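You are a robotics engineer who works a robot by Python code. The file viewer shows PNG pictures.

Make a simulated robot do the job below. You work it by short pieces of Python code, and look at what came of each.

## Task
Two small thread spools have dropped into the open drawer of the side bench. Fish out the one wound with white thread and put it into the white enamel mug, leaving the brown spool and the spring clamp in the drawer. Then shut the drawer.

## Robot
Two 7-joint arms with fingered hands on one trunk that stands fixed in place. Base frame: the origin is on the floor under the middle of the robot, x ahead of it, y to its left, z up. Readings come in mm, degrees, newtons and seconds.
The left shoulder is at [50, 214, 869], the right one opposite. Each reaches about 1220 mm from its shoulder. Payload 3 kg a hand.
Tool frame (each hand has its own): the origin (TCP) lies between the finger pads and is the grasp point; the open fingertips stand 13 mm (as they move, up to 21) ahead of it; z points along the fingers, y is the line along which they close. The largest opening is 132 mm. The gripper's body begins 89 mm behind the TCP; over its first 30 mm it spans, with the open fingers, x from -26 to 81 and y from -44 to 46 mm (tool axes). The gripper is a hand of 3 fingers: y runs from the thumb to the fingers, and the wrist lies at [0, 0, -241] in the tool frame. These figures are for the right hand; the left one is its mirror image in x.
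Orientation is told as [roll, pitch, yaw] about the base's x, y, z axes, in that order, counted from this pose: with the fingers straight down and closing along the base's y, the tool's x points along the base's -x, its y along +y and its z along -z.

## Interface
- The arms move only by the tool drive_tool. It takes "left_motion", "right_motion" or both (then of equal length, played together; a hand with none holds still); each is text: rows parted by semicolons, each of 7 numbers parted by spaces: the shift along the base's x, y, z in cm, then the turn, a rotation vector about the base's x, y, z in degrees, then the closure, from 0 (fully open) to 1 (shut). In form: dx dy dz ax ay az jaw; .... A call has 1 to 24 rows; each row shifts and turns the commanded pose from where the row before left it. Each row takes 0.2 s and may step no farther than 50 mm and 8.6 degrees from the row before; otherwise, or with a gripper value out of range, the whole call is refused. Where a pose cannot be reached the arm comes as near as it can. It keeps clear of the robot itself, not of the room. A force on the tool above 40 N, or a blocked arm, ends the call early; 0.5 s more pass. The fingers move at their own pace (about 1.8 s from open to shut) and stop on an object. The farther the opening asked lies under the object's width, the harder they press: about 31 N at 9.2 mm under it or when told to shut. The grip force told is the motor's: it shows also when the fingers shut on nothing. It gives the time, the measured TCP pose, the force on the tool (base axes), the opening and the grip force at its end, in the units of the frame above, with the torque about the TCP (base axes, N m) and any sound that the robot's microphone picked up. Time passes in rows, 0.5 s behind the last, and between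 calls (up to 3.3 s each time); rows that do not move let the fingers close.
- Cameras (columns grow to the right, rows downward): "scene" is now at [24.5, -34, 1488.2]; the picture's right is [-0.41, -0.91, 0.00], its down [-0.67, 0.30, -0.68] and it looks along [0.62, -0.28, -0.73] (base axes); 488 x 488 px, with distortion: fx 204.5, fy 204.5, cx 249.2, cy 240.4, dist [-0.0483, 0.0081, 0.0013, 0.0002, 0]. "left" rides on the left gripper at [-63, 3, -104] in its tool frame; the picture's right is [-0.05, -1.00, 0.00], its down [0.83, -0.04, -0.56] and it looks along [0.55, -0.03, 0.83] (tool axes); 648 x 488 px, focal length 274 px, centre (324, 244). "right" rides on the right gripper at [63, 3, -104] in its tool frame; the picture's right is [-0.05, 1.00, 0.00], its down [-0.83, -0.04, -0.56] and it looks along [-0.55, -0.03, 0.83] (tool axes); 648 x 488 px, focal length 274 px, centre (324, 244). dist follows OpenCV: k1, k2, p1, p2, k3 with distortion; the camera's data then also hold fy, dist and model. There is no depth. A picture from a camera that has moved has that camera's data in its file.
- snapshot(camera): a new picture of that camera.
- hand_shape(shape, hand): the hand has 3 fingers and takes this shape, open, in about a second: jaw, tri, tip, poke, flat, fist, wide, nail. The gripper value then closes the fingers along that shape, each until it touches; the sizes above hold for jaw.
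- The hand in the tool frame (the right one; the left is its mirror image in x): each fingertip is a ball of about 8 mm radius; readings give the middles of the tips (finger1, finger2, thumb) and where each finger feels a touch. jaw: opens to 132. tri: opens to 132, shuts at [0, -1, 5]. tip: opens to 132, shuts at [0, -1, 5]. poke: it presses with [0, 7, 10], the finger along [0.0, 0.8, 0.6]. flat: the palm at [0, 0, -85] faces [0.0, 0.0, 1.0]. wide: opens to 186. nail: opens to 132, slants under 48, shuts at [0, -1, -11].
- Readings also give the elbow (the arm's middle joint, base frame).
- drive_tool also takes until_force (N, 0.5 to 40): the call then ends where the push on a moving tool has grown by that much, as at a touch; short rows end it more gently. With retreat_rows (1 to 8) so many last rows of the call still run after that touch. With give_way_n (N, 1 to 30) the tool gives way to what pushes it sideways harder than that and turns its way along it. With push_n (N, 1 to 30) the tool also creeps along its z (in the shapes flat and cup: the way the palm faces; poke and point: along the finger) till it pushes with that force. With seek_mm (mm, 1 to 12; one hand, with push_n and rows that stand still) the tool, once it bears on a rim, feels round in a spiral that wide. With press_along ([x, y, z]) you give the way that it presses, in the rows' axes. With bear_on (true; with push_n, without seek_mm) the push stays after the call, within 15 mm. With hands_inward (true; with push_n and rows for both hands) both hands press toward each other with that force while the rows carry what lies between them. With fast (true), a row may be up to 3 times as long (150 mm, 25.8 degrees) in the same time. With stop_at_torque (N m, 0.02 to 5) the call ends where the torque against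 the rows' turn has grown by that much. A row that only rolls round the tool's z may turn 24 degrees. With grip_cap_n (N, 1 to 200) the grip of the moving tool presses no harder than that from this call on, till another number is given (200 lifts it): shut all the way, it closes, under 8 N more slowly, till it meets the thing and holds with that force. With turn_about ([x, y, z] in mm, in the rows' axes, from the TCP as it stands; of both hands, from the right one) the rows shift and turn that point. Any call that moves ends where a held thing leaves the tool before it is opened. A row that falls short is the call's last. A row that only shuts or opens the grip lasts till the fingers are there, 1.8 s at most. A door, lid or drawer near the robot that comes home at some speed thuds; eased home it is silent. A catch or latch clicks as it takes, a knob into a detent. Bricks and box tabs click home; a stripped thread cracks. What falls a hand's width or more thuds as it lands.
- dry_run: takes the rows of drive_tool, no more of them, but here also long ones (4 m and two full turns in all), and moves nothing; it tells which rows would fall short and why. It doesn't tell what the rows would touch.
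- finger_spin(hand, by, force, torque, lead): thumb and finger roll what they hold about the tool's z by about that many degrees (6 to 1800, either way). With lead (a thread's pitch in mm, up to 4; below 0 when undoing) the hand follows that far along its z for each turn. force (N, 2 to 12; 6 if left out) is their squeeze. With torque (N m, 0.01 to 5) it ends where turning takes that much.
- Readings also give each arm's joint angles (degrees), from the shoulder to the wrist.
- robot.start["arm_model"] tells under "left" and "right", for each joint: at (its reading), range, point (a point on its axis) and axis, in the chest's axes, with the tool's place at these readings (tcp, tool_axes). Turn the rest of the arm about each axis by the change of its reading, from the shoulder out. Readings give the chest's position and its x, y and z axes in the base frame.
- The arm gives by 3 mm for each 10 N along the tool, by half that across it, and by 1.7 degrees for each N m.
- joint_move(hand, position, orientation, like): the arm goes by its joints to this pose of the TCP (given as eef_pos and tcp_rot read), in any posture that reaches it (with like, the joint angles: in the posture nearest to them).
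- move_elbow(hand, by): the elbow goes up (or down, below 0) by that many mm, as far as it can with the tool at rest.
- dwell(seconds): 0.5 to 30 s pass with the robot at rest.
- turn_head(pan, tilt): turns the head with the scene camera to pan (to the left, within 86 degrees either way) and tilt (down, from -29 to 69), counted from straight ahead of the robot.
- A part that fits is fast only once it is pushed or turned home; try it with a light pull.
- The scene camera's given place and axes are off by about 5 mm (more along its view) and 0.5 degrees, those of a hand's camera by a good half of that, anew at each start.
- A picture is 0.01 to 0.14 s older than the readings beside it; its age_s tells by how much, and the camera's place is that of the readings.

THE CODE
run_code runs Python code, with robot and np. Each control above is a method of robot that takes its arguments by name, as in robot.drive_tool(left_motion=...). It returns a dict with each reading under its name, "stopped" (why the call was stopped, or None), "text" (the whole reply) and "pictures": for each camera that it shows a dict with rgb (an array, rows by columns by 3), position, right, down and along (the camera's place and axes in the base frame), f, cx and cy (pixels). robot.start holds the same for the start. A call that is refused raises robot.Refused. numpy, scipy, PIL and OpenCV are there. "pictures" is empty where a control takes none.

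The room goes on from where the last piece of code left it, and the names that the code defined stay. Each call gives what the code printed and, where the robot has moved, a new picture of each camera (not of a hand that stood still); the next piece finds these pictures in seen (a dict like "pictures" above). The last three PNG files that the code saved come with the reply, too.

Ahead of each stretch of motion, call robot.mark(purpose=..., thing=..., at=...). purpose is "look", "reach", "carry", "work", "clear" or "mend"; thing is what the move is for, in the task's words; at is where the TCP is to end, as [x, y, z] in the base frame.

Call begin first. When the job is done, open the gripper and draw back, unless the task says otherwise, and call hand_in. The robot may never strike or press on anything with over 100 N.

Request:
begin()

```text
The code runs in /workdir/runs/start0.
time_s: 0.0
left_eef_pos: [433.5, -37.9, 1233.2]
left_tcp_rot: [-0.1, 0.0, -22.3]
left_ft_force: [0.3, -0.5, -0.4]
left_torque: [0.04, -0.01, -0.03]
left_gripper_width: 131.9
left_finger_force: 0.1
left_shape: jaw
left_fingertips: [[-12.5, 73.4, 4.4], [12.3, 74.3, 4.6], [-0.6, -75.5, 4.3]]
left_joint angles: [-39.7, 4.2, 3.2, 13.3, -6.8, 37.9, 103.2]
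left_elbow: [234.8, 109.4, 1497.8]
right_eef_pos: [416.1, -473.1, 1176.3]
right_tcp_rot: [0.0, 0.0, -22.3]
right_ft_force: [-0.4, -0.1, 0.0]
right_torque: [0.01, 0.02, 0.0]
right_gripper_width: 132.0
right_finger_force: 0.0
right_shape: jaw
right_fingertips: [[12.0, 74.0, 6.0], [-12.3, 74.3, 5.5], [-0.4, -74.8, 4.3]]
right_joint angles: [29.6, 2.8, 3.5, 17.9, -6.9, 33.3, -99.4]
right_elbow: [204.9, -342.6, 1485.3]
chest position: [0.1, 0.8, 953.4]
chest axes: [[1.0, 0.0, 0.0], [0.0, 1.0, 0.0], [0.0, 0.0, 1.0]]
head pan, tilt: [-24.5, 47.3]
at 0 s; pictures: scene, right, left
```

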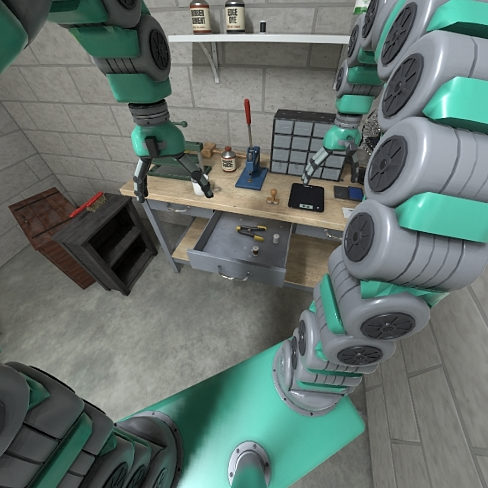

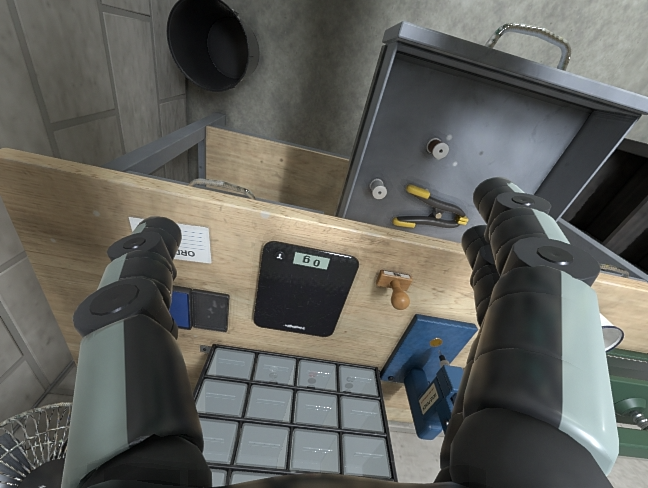

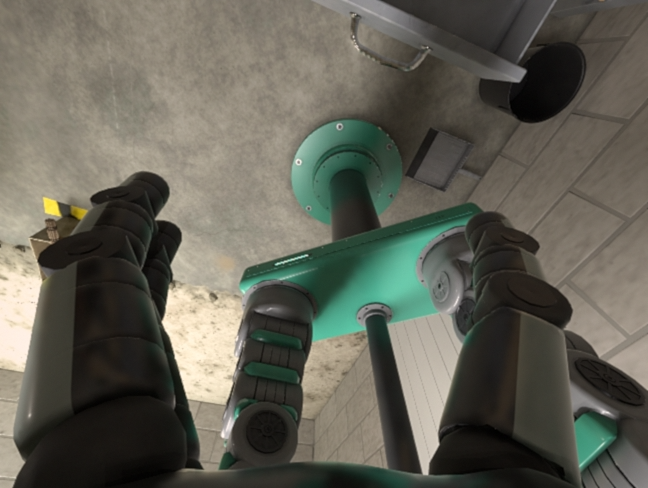

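```python
import numpy as np, cv2
from PIL import Image
S=robot.start
print(S.keys())
for k,p in S['pictures'].items():
    print(k,{a:(b if a!='rgb' else b.shape) for a,b in p.items()})
print(S['arm_model'])
def crop(p,x0,y0,x1,y1,s,name):
    im=Image.fromarray(np.asarray(p['rgb']).astype(np.uint8)).crop((x0,y0,x1,y1)).resize(((x1-x0)*s,(y1-y0)*s),Image.BICUBIC); im.save(name)
crop(S['pictures']['scene'],120,120,380,320,4,'a.png')
crop(S['pictures']['right'],320,0,648,260,3,'b.png')
```

```text
dict_keys(['stopped', 'text', 'time_s', 'left_eef_pos', 'left_tcp_rot', 'left_ft_force', 'left_torque', 'left_gripper_width', 'left_finger_force', 'left_shape', 'left_fingertips', 'left_joint angles', 'left_elbow', 'right_eef_pos', 'right_tcp_rot', 'right_ft_force', 'right_torque', 'right_gripper_width', 'right_finger_force', 'right_shape', 'right_fingertips', 'right_joint angles', 'right_elbow', 'chest position', 'chest axes', 'head pan, tilt', 'pictures', 'arm_model'])
scene {'position': array([  24.5,  -34. , 1488.2]), 'right': array([-0.4149, -0.9099,  0.    ]), 'down': array([-0.6687,  0.3049, -0.6782]), 'along': array([ 0.6171, -0.2814, -0.7349]), 'f': 204.5, 'cx': 249.2, 'cy': 240.4, 'fy': 204.5, 'dist': array([-0.0483,  0.0081,  0.0013,  0.0002,  0.    ]), 'model': 'radial', 'age_s': 0.024, 'rgb': (488, 488, 3)}
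right {'position': array([ 358.9, -446.4, 1280.5]), 'right': array([0.4277, 0.9039, 0.0018]), 'down': array([ 0.752 , -0.3569,  0.5543]), 'along': array([ 0.5017, -0.2358, -0.8323]), 'f': 274.5, 'cx': 324.0, 'cy': 244.0, 'age_s': 0.038, 'rgb': (488, 648, 3)}
left {'position': array([ 493.9,  -57.7, 1337.7]), 'right': array([-3.333e-01, -9.429e-01,  7.000e-04]), 'down': array([-0.7841,  0.2776,  0.555 ]), 'along': array([-0.5235,  0.1844, -0.8318]), 'f': 274.5, 'cx': 324.0, 'cy': 244.0, 'age_s': 0.042, 'rgb': (488, 648, 3)}
{'left': {'at': [-39.73, 4.24, 3.18, 13.33, -6.78, 37.91, 103.15], 'range': [[-141.0, 141.0], [-24.0, 37.0], [-36.0, 36.0], [-17.0, 37.0], [-164.0, 164.0], [-39.0, 39.0], [-172.0, 172.0]], 'point': [[50.0, 213.8, -85.0], [62.9, 203.0, 150.5], [91.2, 185.0, 298.2], [232.2, 107.5, 542.9], [288.6, 67.1, 573.4], [434.9, -37.6, 521.3], [434.9, -37.6, 461.3]], 'axis': [[0.0, 0.0, 1.0], [1.9177, 2.307, 0.0], [-1.5003, 1.2471, 0.4404], [2.4661, 3.1195, -0.4326], [-0.7445, 0.5328, -0.4022], [1.746, 2.4396, -0.0004], [0.0004, -0.0001, 1.0]], 'slides': [False, False, False, False, False, False, False], 'tcp': [434.8, -37.6, 280.0], 'tool_axes': [[-0.9243, 0.3817, 0.0004], [0.3817, 0.9243, 0.0], [-0.0004, 0.0001, -1.0]]}, 'right': {'at': [29.64, 2.76, 3.45, 17.91, -6.94, 33.32, -99.43], 'range': [[-141.0, 141.0], [-24.0, 37.0], [-36.0, 36.0], [-17.0, 37.0], [-164.0, 164.0], [-39.0, 39.0], [-172.0, 172.0]], 'point': [[50.0, -213.7, -85.0], [59.5, -219.2, 151.1], [76.2, -233.9, 300.9], [203.3, -341.4, 532.0], [266.7, -380.8, 545.1], [415.9, -473.4, 463.1], [415.9, -473.4, 403.1]], 'axis': [[0.0, 0.0, -1.0], [1.4836, 2.6075, 0.0], [1.7202, -0.9788, -0.2879], [2.024, 3.4171, 0.4762], [0.8367, -0.5197, 0.173], [1.5828, 2.5485, 0.0002], [0.0002, 0.0, -1.0]], 'slides': [False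, False, False, False, False, False, False], 'tcp': [415.9, -473.4, 221.7], 'tool_axes': [[-0.9244, 0.3814, -0.0002], [0.3814, 0.9244, 0.0], [0.0002, 0.0, -1.0]]}}
at 0 s; pictures: a.png, b.png
```

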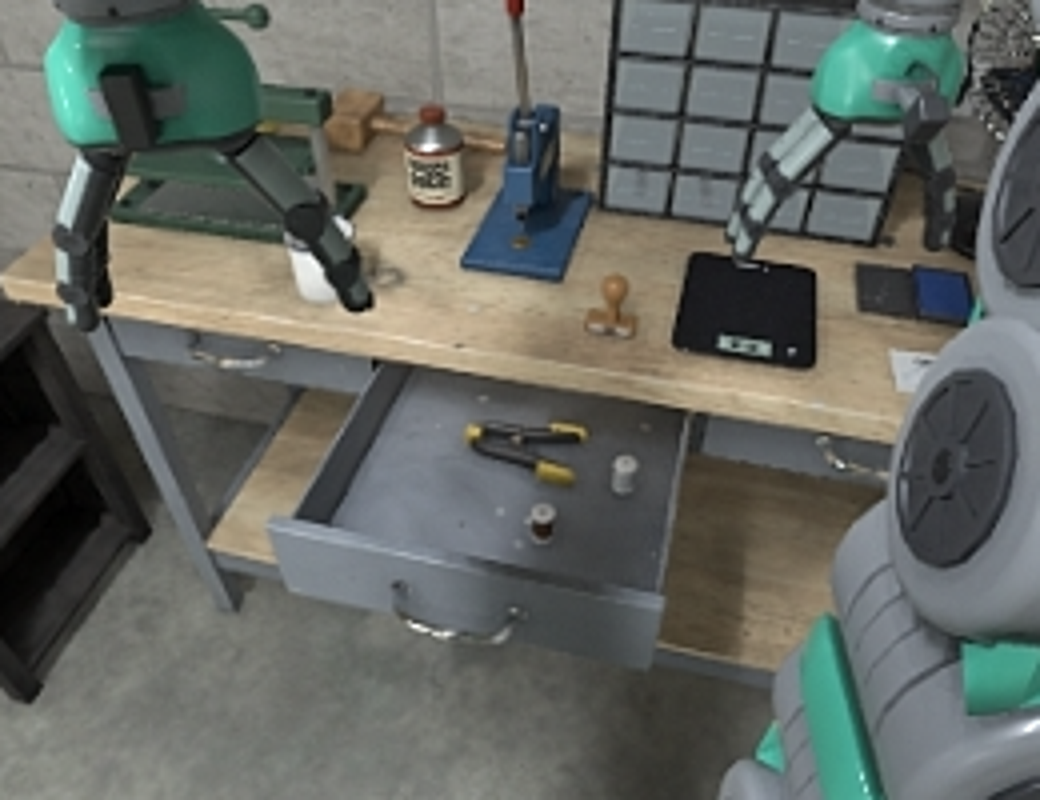

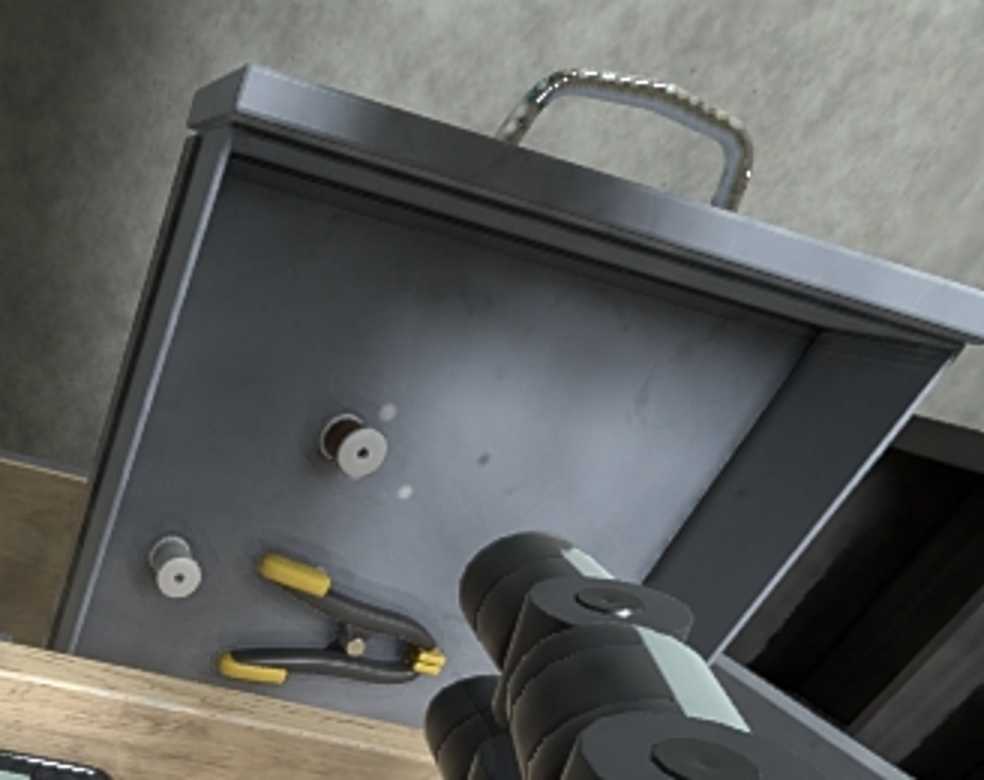

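```python
def ray(p,u,v):
    if 'dist' in p and p.get('dist') is not None:
        K=np.array([[p['f'],0,p['cx']],[0,p.get('fy',p['f']),p['cy']],[0,0,1]])
        x,y=cv2.undistortPoints(np.array([[[u,v]]],float),K,np.array(p['dist']))[0,0]
    else: x,y=(u-p['cx'])/p['f'],(v-p['cy'])/p['f']
    d=np.array(p['along'])+x*np.array(p['right'])+y*np.array(p['down'])
    return np.array(p['position']),d/np.linalg.norm(d)
def tri(*obs):
    A=np.zeros((3,3));b=np.zeros(3);rs=[ray(*o) for o in obs]
    for o,d in rs:
        M=np.eye(3)-np.outer(d,d);A+=M;b+=M@o
    X=np.linalg.solve(A,b)
    return X.round(1),[round(float(np.linalg.norm(np.cross(X-o,d))),1) for o,d in rs]
def onz(p,u,v,z):
    o,d=ray(p,u,v);return (o+d*(z-o[2])/d[2]).round(1)
def proj(p,X):
    X=np.array(X,float)-p['position'];x=X@p['right'];y=X@p['down'];z=X@p['along']
    if 'dist' in p:
        K=np.array([[p['f'],0,p['cx']],[0,p.get('fy',p['f']),p['cy']],[0,0,1]])
        return cv2.projectPoints(np.array([[x,y,z]]),np.zeros(3),np.zeros(3),K,np.array(p['dist']))[0][0,0]
    return np.array([p['cx']+p['f']*x/z,p['cy']+p['f']*y/z])
P0=S['pictures'];sc=P0['scene'];rc=P0['right'];lc=P0['left']
A=lambda u,v:(sc,120+u/4-.5,120+v/4-.5)
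B=lambda u,v:(rc,320+u/3-.5,v/3-.5)
print('white top',tri(A(625,464),B(179,578)))
print('brown top',tri(A(542,514),B(362,453)))
print('front R corner',tri(A(662,601),B(247,65)))
print('clamp pivot',tri(A(517,438),B(355,646)))
print('dot',tri(A(500,511),B(405,492)),tri(A(518,545),B(388,412)))
print('stamp top',tri(A(615,285),(rc,400,300)))
print('scale corner',tri(A(674,345),(rc,358,259)),tri(A(815,364),(rc,265,242)))
print('blue plate hole',tri(A(520,242),(rc,437,342)))
crop(sc,230,205,310,295,10,'a.png')
crop(sc,170,155,240,225,12,'b.png')
crop(rc,340,120,480,240,7,'c.png')
```

```text
white top (array([ 600.7, -439.1,  773. ]), [0.3, 0.3])
brown top (array([ 571.4, -312.7,  772.1]), [0.0, 0.0])
front R corner (array([ 365.6, -340.2,  849.7]), [3.1, 3.1])
clamp pivot (array([ 708.3, -343.2,  761. ]), [0.1, 0.1])
dot (array([ 624.6, -282.7,  735.6]), [0.1, 0.1]) (array([ 569.7, -281.8,  732.7]), [0.3, 0.3])
stamp top (array([ 717.6, -473.4,  947.8]), [0.4, 0.4])
scale corner (array([ 641.6, -514.1,  900.9]), [0.6, 0.6]) (array([ 539.7, -636.3,  907.8]), [0.9, 0.9])
blue plate hole (array([ 914.4, -441.2,  907.1]), [1.2, 1.2])
at 0 s; pictures: a.png, b.png, c.png
```

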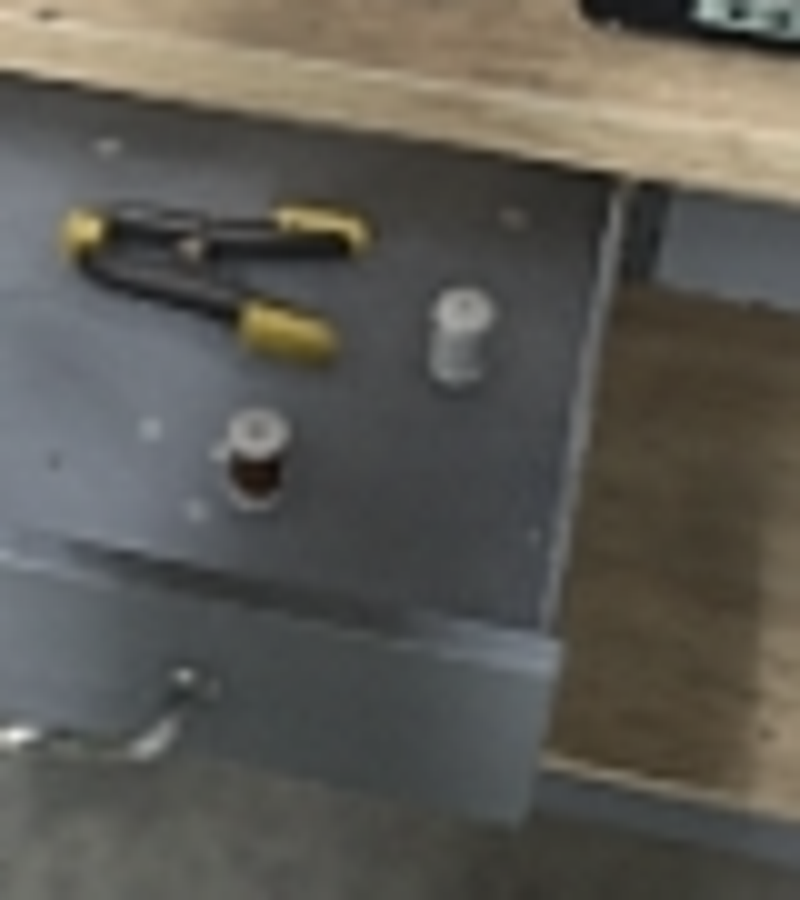

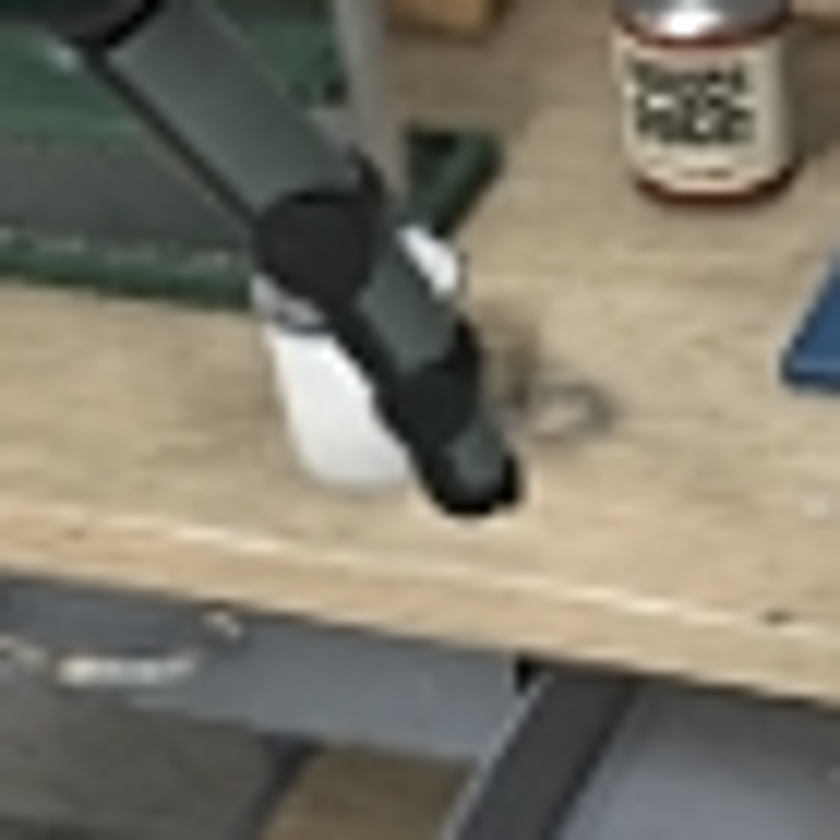

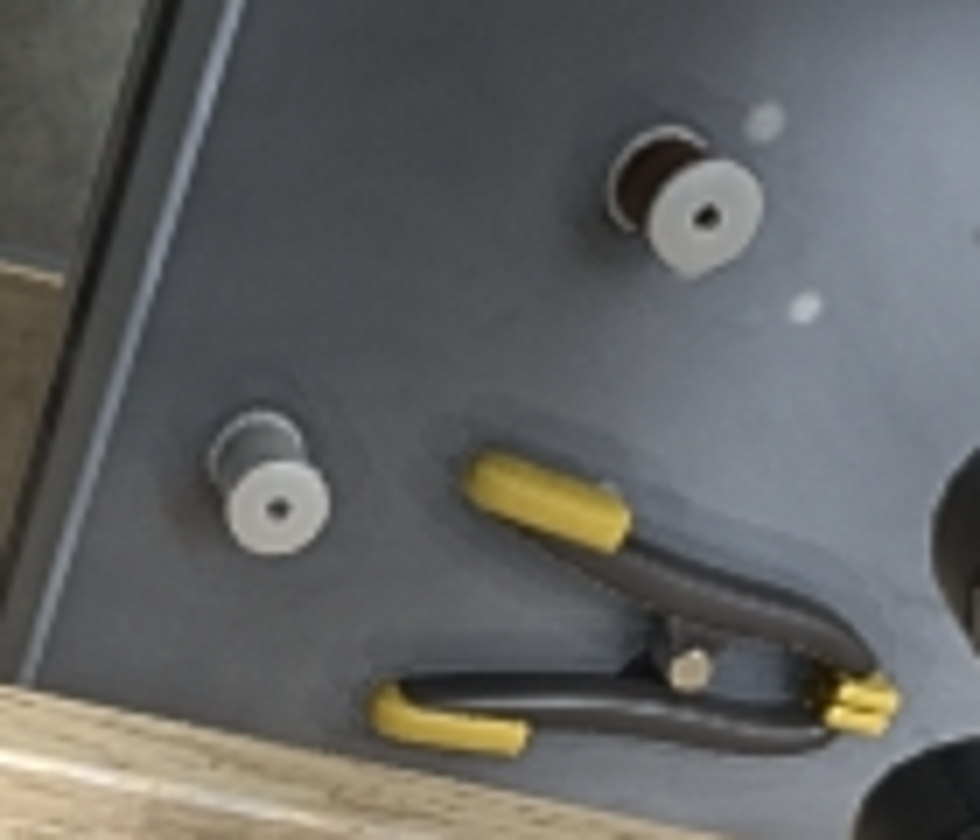

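```python
crop(rc,330,10,450,130,8,'a.png')
crop(rc,320,170,440,290,8,'b.png')
crop(sc,175,195,305,295,8,'c.png')
```

```text
at 0 s; pictures: a.png, b.png, c.png
```

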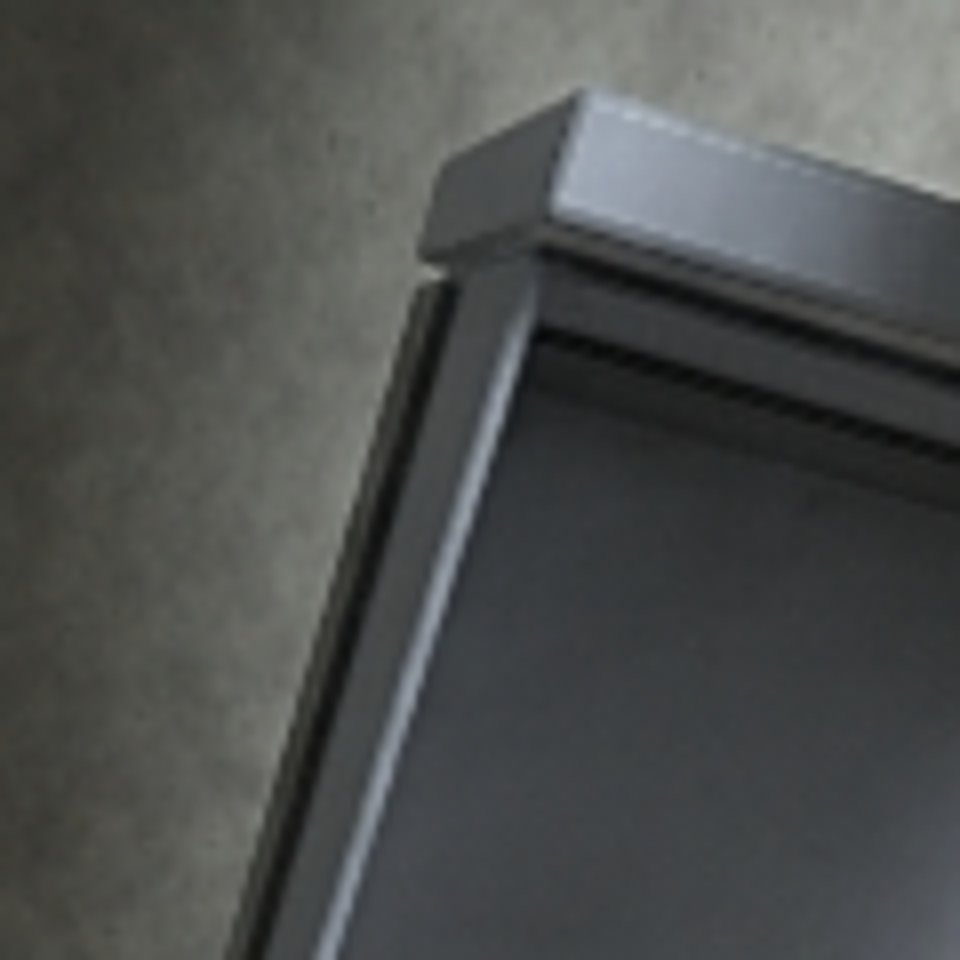

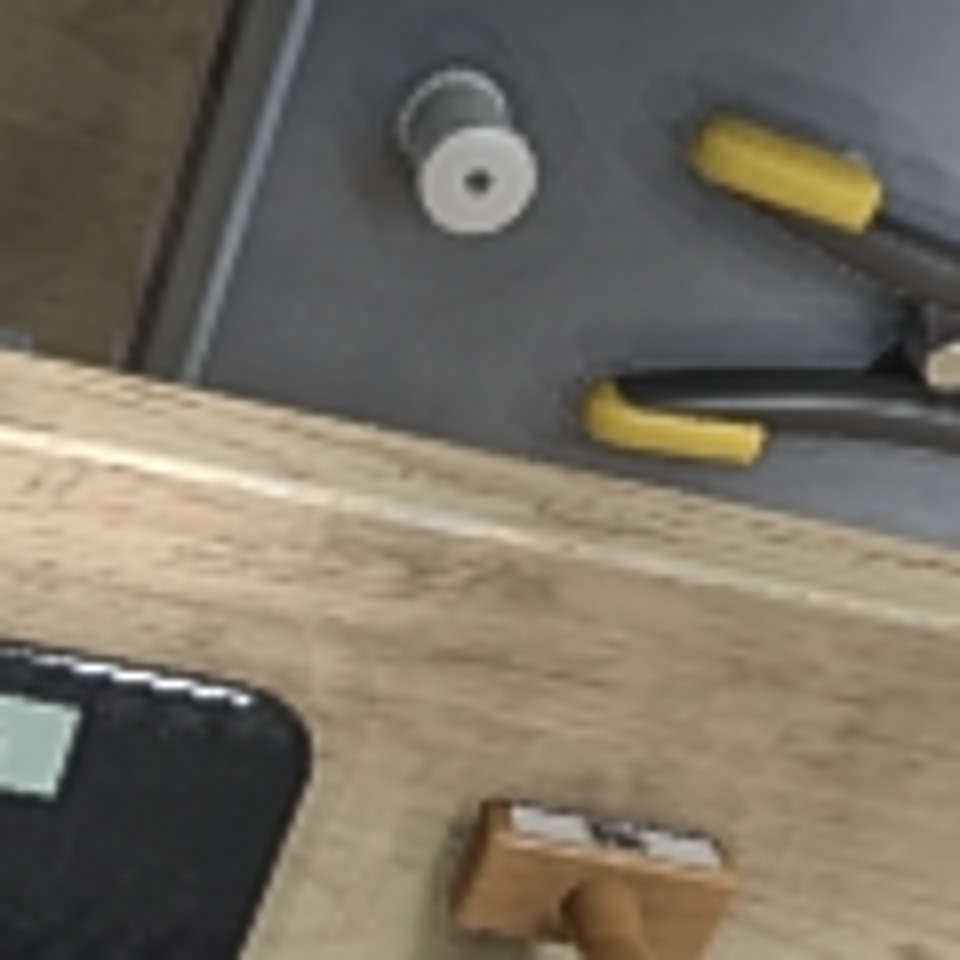

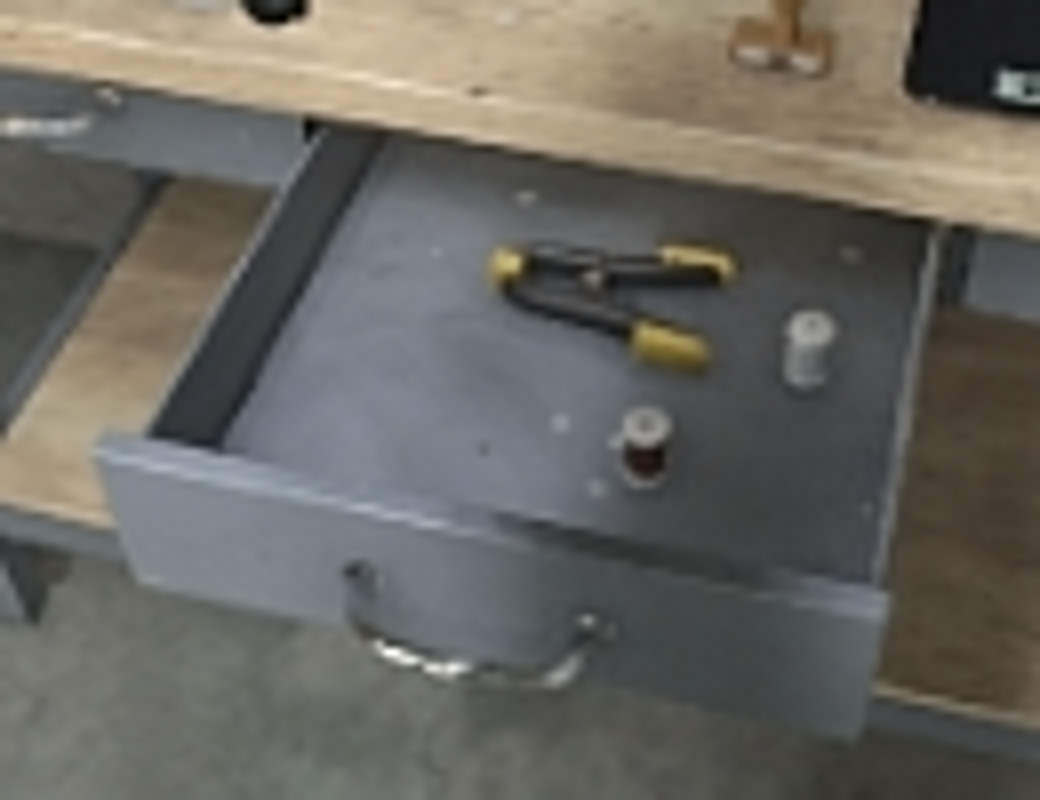

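```python
Ra=lambda u,v:(rc,330+u/8-.5,10+v/8-.5)
Rb=lambda u,v:(rc,320+u/8-.5,170+v/8-.5)
C=lambda u,v:(sc,175+u/8-.5,195+v/8-.5)
print('front outer top R',tri(C(886,614),Ra(585,88)))
print('front inner top R',tri(C(889,592),Ra(552,215)))
print('front outer bot R',tri(C(857,738),Ra(442,165)))
print('knot',tri(C(478,91),(rc,506,265)))
for z in (845,850):
  print(z,'front outer top L',onz(*C(97,456),z),'R',onz(*C(886,614),z), 'rc', onz(*Ra(585,88),z),onz(rc,647,97,z))
# lines: wall top
def plane(o1,o2):
    o,d1=ray(*o1);_,d2=ray(*o2);n=np.cross(d1,d2);n/=np.linalg.norm(n);return n,n@o
def line(a1,a2,b1,b2):
    n1,c1=plane(a1,a2);n2,c2=plane(b1,b2);d=np.cross(n1,n2);d/=np.linalg.norm(d)
    out=[]
    for a in (a1,a2):
        o,r=ray(*a);t=(c2-n2@o)/(n2@r);out.append((o+t*r).round(1))
    return d.round(3),out
print('wall top',line(Ra(528,310),Rb(192,378),C(878,575),C(932,230)))
print('bench edge top',line(Rb(0,430),Rb(958,625),C(0,25),C(1035,192)))
print('bench edge bot',line(Rb(0,348),Rb(958,548),C(0,65),C(1035,237)))
for z in (885,890,895):print(z,onz(*Rb(0,430),z),onz(*Rb(958,625),z),onz(*C(0,25),z),onz(*C(1035,192),z))
print('white bottom', onz(*Rb(455,122),735),onz(*C(803,372),735),'top',onz(*Rb(478,180),773))
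print('clamp tips',onz(*Rb(692,150),750),onz(*Rb(585,410),750))
M=lambda u,v:(sc,170+u/12-.5,155+v/12-.5)
print('mug base front',onz(*M(360,490),890), onz(*M(295,440),890))
```

```text
front outer top R (array([ 363.9, -339.1,  844.4]), [1.2, 1.2])
front inner top R (array([ 376.4, -348. ,  841.3]), [0.4, 0.4])
front outer bot R (array([ 364.5, -339.7,  728.3]), [1.3, 1.3])
knot (array([ 755. , -287.5,  901. ]), [6.5, 6.5])
845 front outer top L [614.8 -21.6 845. ] R [ 364.6 -338.2  845. ] rc [ 362.9 -339.9  845. ] [591.6 -52.7 845. ]
850 front outer top L [610.2 -21.7 850. ] R [ 361.9 -335.9  850. ] rc [ 362.9 -341.2  850. ] [589.  -57.2 850. ]
wall top (array([-0.784,  0.62 ,  0.016]), [array([ 388.1, -349.8,  814.2]), array([ 601.6, -518.6,  809.7])])
bench edge top (array([0.618, 0.786, 0.012]), [array([ 562.7, -550.5,  873.5]), array([ 698.1, -378.2,  876. ])])
bench edge bot (array([0.619, 0.786, 0.011]), [array([ 559. , -549.1,  843.4]), array([ 701.3, -368.4,  846. ])])
885 [ 557.  -547.6  885. ] [ 690.6 -379.7  885. ] [953.8 -44.6 885. ] [ 551. -543.  885.]
890 [ 554.5 -546.3  890. ] [ 686.4 -380.5  890. ] [946.1 -44.5 890. ] [ 546.6 -538.7  890. ]
895 [ 552. -545.  895.] [ 682.2 -381.4  895. ] [938.4 -44.4 895. ] [ 542.2 -534.5  895. ]
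white bottom [ 600.2 -438.5  735. ] [ 600.  -437.6  735. ] top [ 600.1 -439.   773. ]
clamp tips [ 626.7 -386.5  750. ] [ 687.9 -434.1  750. ]
mug base front [ 911.7 -163.6  890. ] [ 960.  -147.7  890. ]
at 0 s; pictures: none, as the robot has not moved
```

```python
from scipy.spatial.transform import Rotation as Rot, Slerp
R0=np.diag([-1.,1,-1])
def Rm(rpy): return Rot.from_euler('xyz',rpy,degrees=True).as_matrix()@R0
YAW=-38.3
ein=np.array([np.cos(np.radians(YAW)),np.sin(np.radians(YAW)),0]);el=np.array([-ein[1],ein[0],0]);ez=np.array([0,0,1.])
W=lambda a,b,z:a*ein+b*el+z*ez
ab=lambda p:np.array([np.dot(p,ein),np.dot(p,el),p[2]]).round(1)
def fmt(rows): return '; '.join(' '.join('%.4f'%x for x in r) for r in rows)
def to_rows(P,Rs,J):
    rows=[]
    for i in range(1,len(P)):
        rv=Rot.from_matrix(Rs[i]@Rs[i-1].T).as_rotvec(degrees=True)
        rows.append(list((P[i]-P[i-1])/10)+list(rv)+[J[i]])
    return rows
def ease(n,k=0.3):
    t=(np.arange(n)+.5)/n; v=np.minimum(1,np.minimum(t,1-t)/k); s=np.r_[0,np.cumsum(v)]; return s/s[-1]
def bez(ctrl,n,k=0.3):
    ctrl=[np.array(c,float) for c in ctrl]; ts=np.linspace(0,1,400)
    from math import comb
    m=len(ctrl)-1
    Q=sum(np.outer(comb(m,i)*ts**i*(1-ts)**(m-i),c) for i,c in enumerate(ctrl))
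    L=np.r_[0,np.cumsum(np.linalg.norm(np.diff(Q,axis=0),axis=1))]
    s=ease(n,k)
    return np.stack([np.interp(s*L[-1],L,Q[:,j]) for j in range(3)],1),s
def path(ctrl,r0,r1,j0,j1,n,k=0.3,rs=(0,1),js=(0,1)):
    P,s=bez(ctrl,n,k)
    sl=Slerp([0,1],Rot.from_matrix([Rm(r0),Rm(r1)]))
    Rs=sl(np.clip((s-rs[0])/(rs[1]-rs[0]),0,1)).as_matrix()
    J=j0+(j1-j0)*np.clip((np.arange(n+1)/n-js[0])/(js[1]-js[0]),0,1)
    return to_rows(P,Rs,J)
def jump(poses,j=0.6):
    return to_rows([np.array(p,float) for p,r in poses],[Rm(r) for p,r in poses],[j]*len(poses))
RG=[0,-15,YAW]; zt=Rm(RG)[:,2]
spool=np.array([600.2,-438.6,758])
G=spool-11*zt; PRE=G-100*zt
print(G,PRE,ab(G),ab(PRE))
p0=np.array(S['right_eef_pos']);r0=S['right_tcp_rot']
for mugr in ([0,-15,YAW],[0,-15,0],[0,-25,-10]):
  r=robot.dry_run(right_motion=fmt(jump([(p0,r0),(PRE,RG),(G,RG),(G-200*zt,RG),([940,-185,1040],mugr),([940,-185,950],mugr)])))
  print(mugr,r['text'])
crop(rc,568,290,648,380,10,'a.png')
```

```text
[ 597.96573422 -436.83548321  768.62518409] [ 577.65422714 -420.79442149  865.21776672] [740.   27.8 768.6] [714.1  27.8 865.2]
[0, -15, -38.3] right hand would fall short: row 4, 5 (row 4: joint 6 at its end (1 is at the shoulder); short by 94.0 mm and 0.0 degrees; no clear posture reaches the last pose from here; it does with the tool turned by [1.0, -15.0, 3.0] degrees about the base axes)
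right fingertips at the last pose, as now bent (base frame): [[978.0, -121.0, 941.0], [996.0, -135.0, 948.0], [894.0, -245.0, 945.0]]
[0, -15, 0] right hand would fall short: row 4, 5 (row 4: the arm can't take that pose from this posture; short by 76.0 mm and 6.0 degrees; no clear posture reaches the last pose from here; it does with the tool turned by [10.0, -11.0, 3.0] degrees about the base axes)
right fingertips at the last pose, as now bent (base frame): [[930.0, -111.0, 941.0], [953.0, -111.0, 948.0], [941.0, -260.0, 945.0]]
[0, -25, -10] right hand would fall short: row 4 (row 4: the arm can't take that pose from this posture; short by 20.0 mm and 1.0 degrees; another posture of the arm reaches the last pose)
right fingertips at the last pose, as now bent (base frame): [[944.0, -111.0, 940.0], [966.0, -115.0, 950.0], [928.0, -259.0, 945.0]]
at 0 s; pictures: scene, a.png
```

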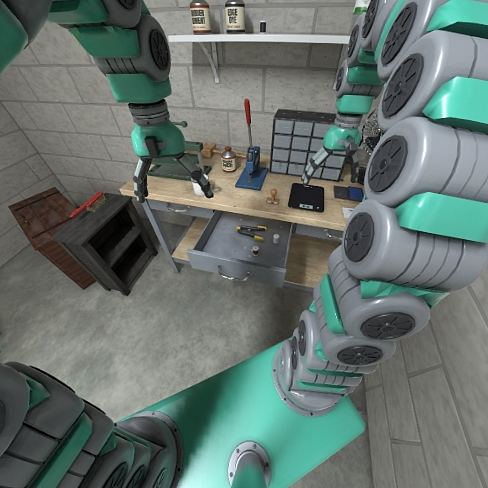

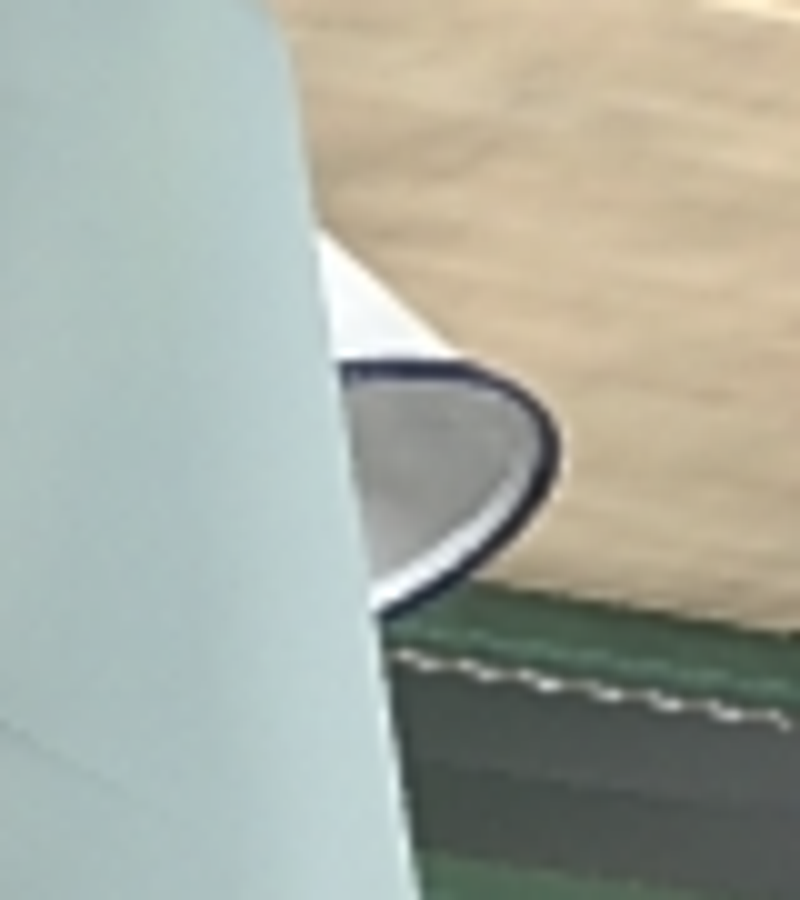

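```python
from scipy.optimize import least_squares
Rr=lambda u,v:(rc,568+u/10-.5,290+v/10-.5)
obs=[Rr(*x) for x in [(340,372),(400,368),(470,372),(530,405),(550,450),(530,505),(470,560),(385,612)]]+[M(*x) for x in [(256,300),(275,323),(320,332)]]
def res(x,obs):
    out=[]
    for o in obs:
        c,d=ray(*o);q=c+d*(x[2]-c[2])/d[2];out.append(np.linalg.norm(q[:2]-x[:2])-x[3])
    return out
f=least_squares(res,[940,-185,960,40],args=(obs,));print(f.x,np.round(f.fun,1),ab(f.x[:3]))
mug=f.x
print(onz(*M(350,490),880))
for mugr in ([0,-25,-10],[0,-28,0],[0,-30,0],[0,-30,-20],[0,-35,-20],[0,-35,-38]):
  z2=Rm(mugr)[:,2]
  top=np.r_[mug[:2],mug[2]+35]-11*z2; low=np.r_[mug[:2],mug[2]-20]-11*z2
  r=robot.dry_run(right_motion=fmt(jump([(p0,r0),(PRE,RG),(G,RG),(G-200*zt,RG),(top,mugr),(low,mugr)])))
  print(mugr,r['text'].split('\n')[0])
```

```text
[ 951.93963593 -184.56186665  965.65064077   44.05628319] [-0.9 -1.  -0.3 -0.5  0.2  0.8  0.   0.1 -2.5  1.9  2.1] [861.4 445.2 965.7]
[ 928.4 -161.8  880. ]
[0, -25, -10] right hand would fall short: row 4, 5 (row 4: the arm can't take that pose from this posture; short by 16.0 mm and 1.0 degrees; another posture of the arm reaches the last pose)
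[0, -28, 0] every row is in reach
[0, -30, 0] every row is in reach
[0, -30, -20] every row is in reach
[0, -35, -20] every row is in reach
[0, -35, -38] right hand would fall short: row 4 (row 4: the arm can't take that pose from this posture; short by 5.0 mm and 0.0 degrees; another posture of the arm reaches the last pose)
at 0 s; pictures: scene
```

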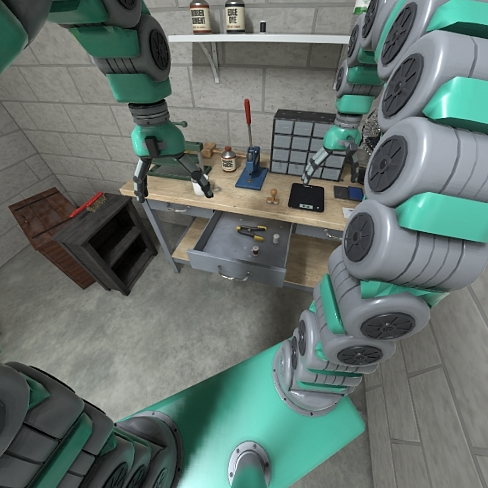

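```python
RG=[0,-20,YAW]; zt=Rm(RG)[:,2]
spool=np.array([600.2,-438.6,760])
G=spool-11*zt; PRE=G-95*zt
rows=path([p0,PRE-140*zt,PRE],r0,RG,0,0.58,12,rs=(0,.85),js=(0,.9))
print(robot.dry_run(right_motion=fmt(rows))['text'])
robot.mark(purpose='reach',thing='white thread spool',at=[float(x) for x in G.round(0)])
r=robot.drive_tool(right_motion=fmt(rows));print(r['text'])
```

```text
every row is in reach
right fingertips at the last pose, as now bent (base frame): [[610.0, -353.0, 850.0], [628.0, -367.0, 858.0], [526.0, -476.0, 855.0]]
time_s: 2.9
left_eef_pos: [433.5, -37.9, 1233.3]
left_tcp_rot: [-0.1, 0.0, -22.3]
left_ft_force: [0.7, -0.4, -1.2]
left_torque: [0.0, 0.0, -0.04]
left_gripper_width: 131.9
left_finger_force: 0.1
left_shape: jaw
left_fingertips: [[-12.5, 73.4, 4.4], [12.3, 74.3, 4.6], [-0.6, -75.5, 4.3]]
left_joint angles: [-39.7, 4.2, 3.2, 13.3, -6.8, 37.9, 103.1]
left_elbow: [234.8, 109.4, 1497.8]
right_eef_pos: [570.2, -416.7, 858.8]
right_tcp_rot: [-0.2, -19.9, -38.3]
right_ft_force: [-0.6, 0.6, -0.4]
right_torque: [0.01, -0.02, 0.0]
right_gripper_width: 48.1
right_finger_force: 0.0
right_shape: jaw
right_fingertips: [[11.7, 33.0, 4.9], [-12.3, 32.9, 5.4], [-0.1, -30.7, 3.0]]
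right_joint angles: [19.8, 7.8, -5.5, 30.0, 5.4, 6.0, -70.4]
right_elbow: [370.0, -287.0, 1328.7]
right joints allow a turn about the tool's z of: [280.0, -150.0]
chest position: [0.1, 0.8, 953.4]
chest axes: [[1.0, 0.0, 0.0], [0.0, 1.0, 0.0], [0.0, 0.0, 1.0]]
head pan, tilt: [-24.5, 47.3]
at 3 s; pictures: scene, right
```

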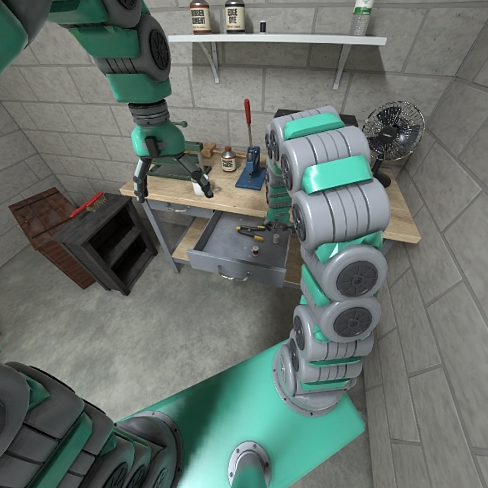

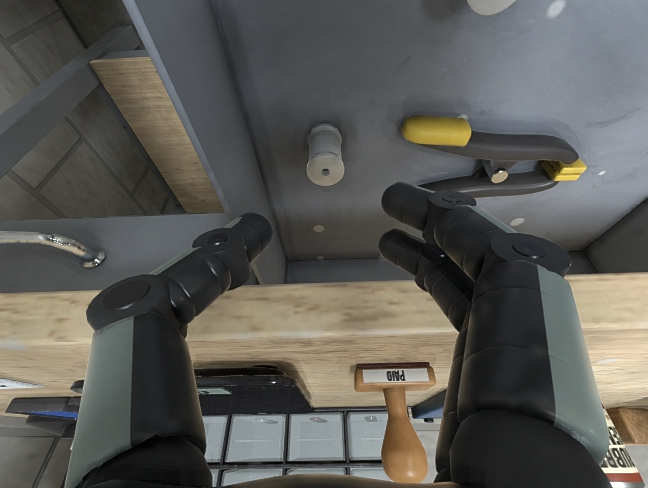

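```python
r1=seen['right']; s1=seen['scene']
crop(r1,285,105,365,205,10,'a.png')
crop(r1,60,0,330,330,3,'b.png')
crop(s1,240,180,320,260,10,'c.png')
T=np.array(r['right_eef_pos']);Rt=Rm(r['right_tcp_rot'])
def ontool(p,u,v,x,T,Rt):
    o,d=ray(p,u,v);o=Rt.T@(o-T);d=Rt.T@d;return (o+d*(x-o[0])/d[0]).round(1)
for x in (8,11,13):
  print(x,'thumb',ontool(r1,218,240,x,T,Rt),ontool(r1,124,295,x,T,Rt),'finger',ontool(r1,452,199,12+x,T,Rt),ontool(r1,527,250,12+x,T,Rt))
for t in r['right_fingertips']: print(proj(r1,T+Rt@np.array(t)))
print(tri((r1,325.5,172),Rb(478,180),A(625,464)), tri((r1,325.5,172),Rb(478,180)))
print(proj(r1,[600.2,-438.6,773]),proj(r1,[600.2,-438.6,735]))
print('pivot',tri((r1,499,176),B(355,646),A(517,438)))
```

```text
8 thumb [  8.  -40.  -14.9] [  8.  -59.2 -43.6] finger [ 20.   46.9 -13.5] [ 20.   53.7 -45.5]
11 thumb [ 11.  -37.7 -19.7] [ 11.  -55.8 -46.8] finger [ 23.   43.9 -19.7] [ 23.   50.2 -49.5]
13 thumb [ 13.  -36.1 -22.9] [ 13.  -53.5 -49. ] finger [ 25.   41.8 -23.8] [ 25.   47.9 -52.1]
[398.67658427 200.30526623]
[393.19198581 245.85802472]
[255.69609876 232.54238167]
(array([ 600. , -438.8,  773. ]), [0.8, 0.2, 0.7]) (array([ 600.3, -439. ,  771.9]), [0.3, 0.3])
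[326.24795276 172.92649756] [325.35259902 142.5424133 ]
pivot (array([ 709.2, -343. ,  758.3]), [2.0, 0.9, 1.4])
at 3 s; pictures: a.png, b.png, c.png
```

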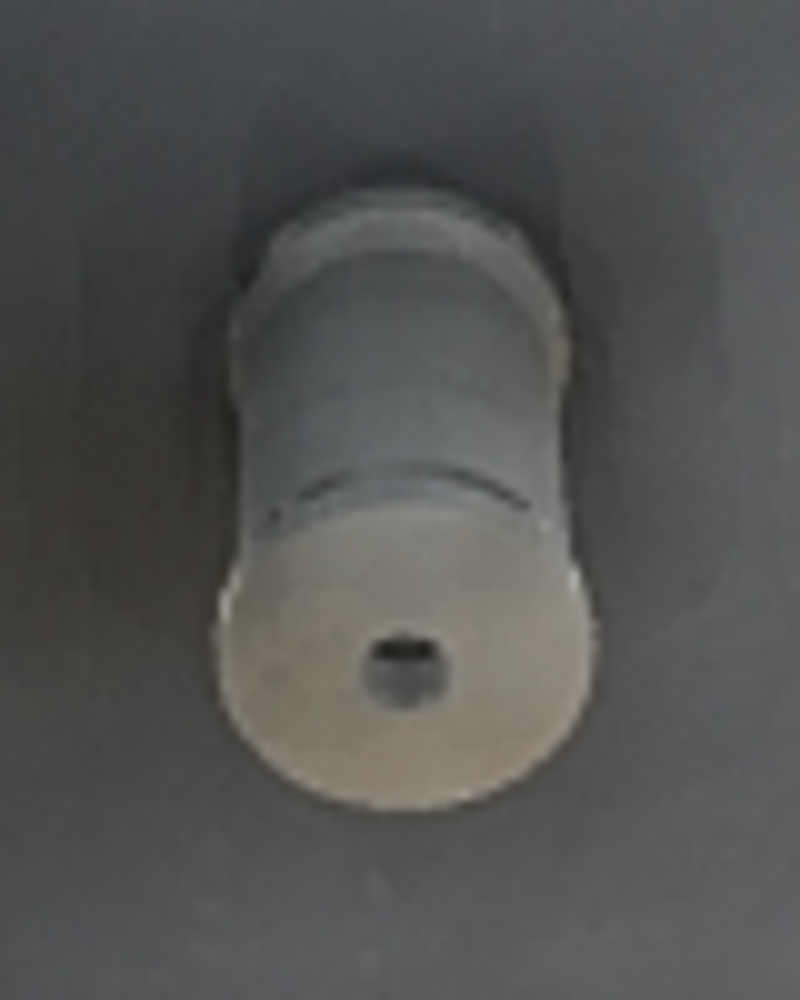

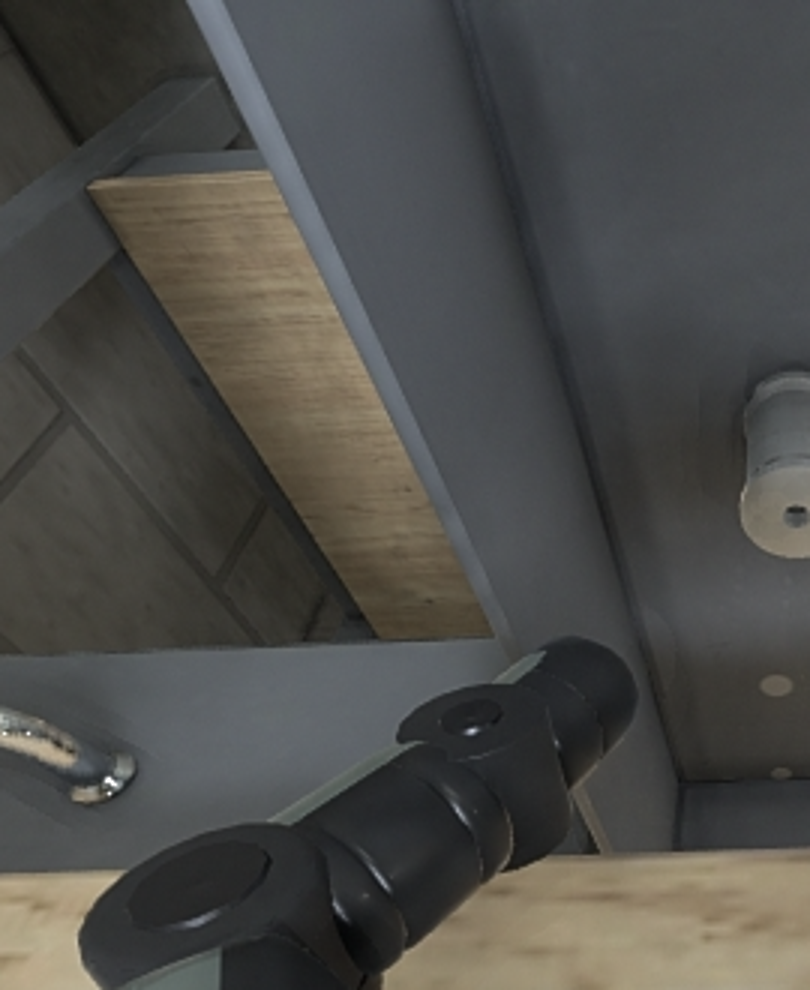

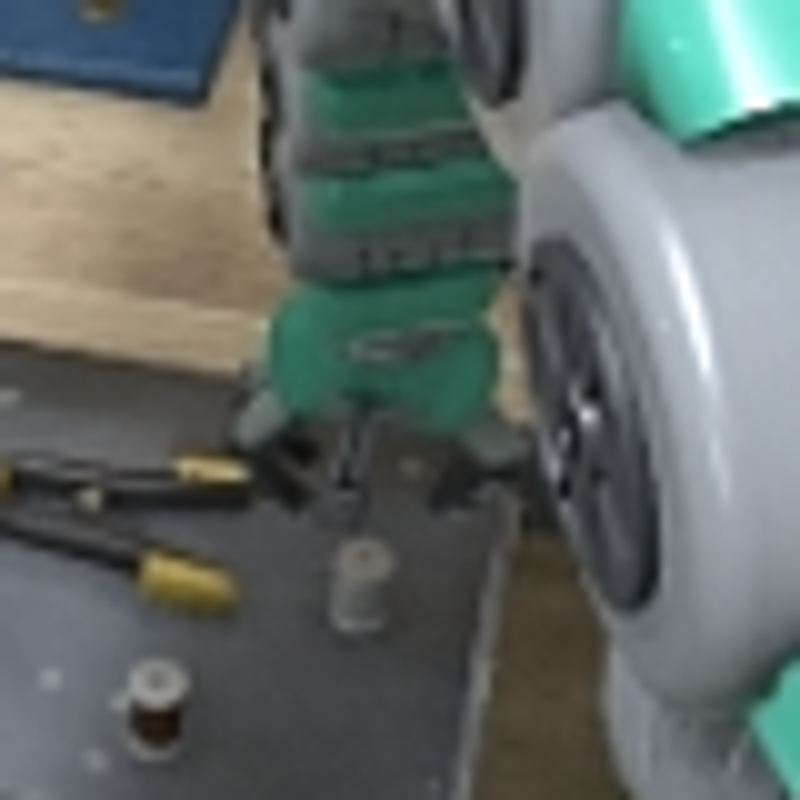

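```python
D=lambda u,v:(r1,60+u/3-.5,v/3-.5)
d,pts=line(D(205,0),D(498,627),Ra(528,310),Rb(192,378));print('wall top',d,[ab(p) for p in pts])
print('inner edge',[ab(onz(*D(*q),pts[0][2])) for q in [(222,0),(505,625)]])
print('wall foot',[ab(onz(*D(*q),735)) for q in [(455,0),(680,780)]])
d,pts=line((r1,20,292),(r1,640,272),Rb(0,348),Rb(958,548));print('bench low edge',d,[ab(p) for p in pts])
d,pts=line((r1,20,347),(r1,640,330),Rb(0,430),Rb(958,625));print('bench top edge',d,[ab(p) for p in pts])
print('dia',np.linalg.norm(onz(r1,306.3,169,772.5)-onz(r1,344,169,772.5)))
print('clamp near handle',ab(onz(r1,401,130,750)),ab(onz(r1,470,130,750)))
def handpts():
    out=[]
    def cap(a,b,ra,rb):
        for t in np.linspace(0,1,6): out.append(list(np.array(a)*(1-t)+np.array(b)*t)+[ra*(1-t)+rb*t])
    for ch in ([(0,-31,3),(0,-39,-18),(0,-58,-46),(0,-33,-92)],[(12,33,5),(12,45,-17),(12,53,-47),(12,33,-92)],[(-12,33,5),(-12,45,-17),(-12,53,-47),(-12,33,-92)]):
        for (a,b),(ra,rb) in zip(zip(ch,ch[1:]),[(8,10),(10,11),(11,13)]): cap(a,b,ra,rb)
    for x in (-28,0,30):
        for y in (-48,0,48):
            for z in (-89,-119,-160): out.append([x*(1.4 if z<-100 else 1),y,z,0])
    for y in (-15,20):
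        for z in (-89,-119): out.append([81,y,z,0])
    return np.array(out,float)
HP=handpts()
boxes={'wall':([510,-36,730],[950,-31,820]),'bench':([779,-600,843],[1400,900,880]),'front':([494,-41,728],[513,365,844]),'clampN':([718,84,734],[748,140,762]),'clampF':([795,84,734],[825,200,762]),'floor':([510,-36,725],[950,360,735]),'brown':([627,94,734],[657,124,773])}
Q=np.stack([ein,el,ez])
def clear(T,R,boxes=boxes):
    P=(Q@(T+HP[:,:3]@R.T).T).T;o={}
    for k,(lo,hi) in boxes.items():
        o[k]=float((np.linalg.norm(np.maximum(0,np.maximum(np.array(lo)-P,P-np.array(hi))),axis=1)-HP[:,3]).min())
    return o
def sweep(T,R,rows,boxes=boxes):
    T=np.array(T,float);m={}
    for w in rows:
        for i in range(3):
            T=T+np.array(w[:3])*10/3;R=Rot.from_rotvec(np.array(w[3:6])/3,degrees=True).as_matrix()@R
            for k,v in clear(T,R,boxes).items(): m[k]=round(min(m.get(k,1e9),v),1)
    return m
spool=np.array([600.2,-438.9,760])
for dy in (0,25,30,35,40):
    RG2=[0,-20,YAW-dy];z2=Rm(RG2)[:,2];G2=spool-4.5*z2
    rows=path([PRE,G2-55*z2,G2],RG,RG2,.58,.58,10,rs=(0,.7))
    print(dy,sweep(PRE,Rm(RG),rows),robot.dry_run(right_motion=fmt(rows))['text'].split('\n')[0])
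```

```text
wall top [ 0.781 -0.625  0.013] [array([633.5, -34.4, 814. ]), array([732.1, -35. , 815.2])]
inner edge [array([633.5, -32.6, 814. ]), array([732.8, -34. , 814. ])]
wall foot [array([650.4, -31.2, 735. ]), array([914. , -31.9, 735. ])]
bench low edge [0.622 0.783 0.003] [array([ 778.9, -194.3,  842.8]), array([780. , 234.5, 844.2])]
bench top edge [0.622 0.783 0.002] [array([ 777.7, -167. ,  882.2]), array([778.8, 207.5, 882.7])]
dia 27.338617375427
clamp near handle [725.9  83.5 750. ] [728.8 134.  750. ]
0 {'wall': -10.4, 'bench': 38.5, 'front': 106.4, 'clampN': 7.5, 'clampF': 38.8, 'floor': 12.4, 'brown': 55.5} every row is in reach
25 {'wall': 2.3, 'bench': 17.0, 'front': 106.5, 'clampN': 4.9, 'clampF': 30.1, 'floor': 12.4, 'brown': 47.2} every row is in reach
30 {'wall': 6.0, 'bench': 12.8, 'front': 107.1, 'clampN': 5.3, 'clampF': 29.1, 'floor': 12.4, 'brown': 47.2} every row is in reach
35 {'wall': 9.9, 'bench': 8.8, 'front': 107.7, 'clampN': 6.7, 'clampF': 28.7, 'floor': 12.4, 'brown': 48.0} every row is in reach
40 {'wall': 14.2, 'bench': 5.1, 'front': 108.4, 'clampN': 9.1, 'clampF': 28.7, 'floor': 12.4, 'brown': 47.9} every row is in reach
at 3 s; pictures: scene
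```

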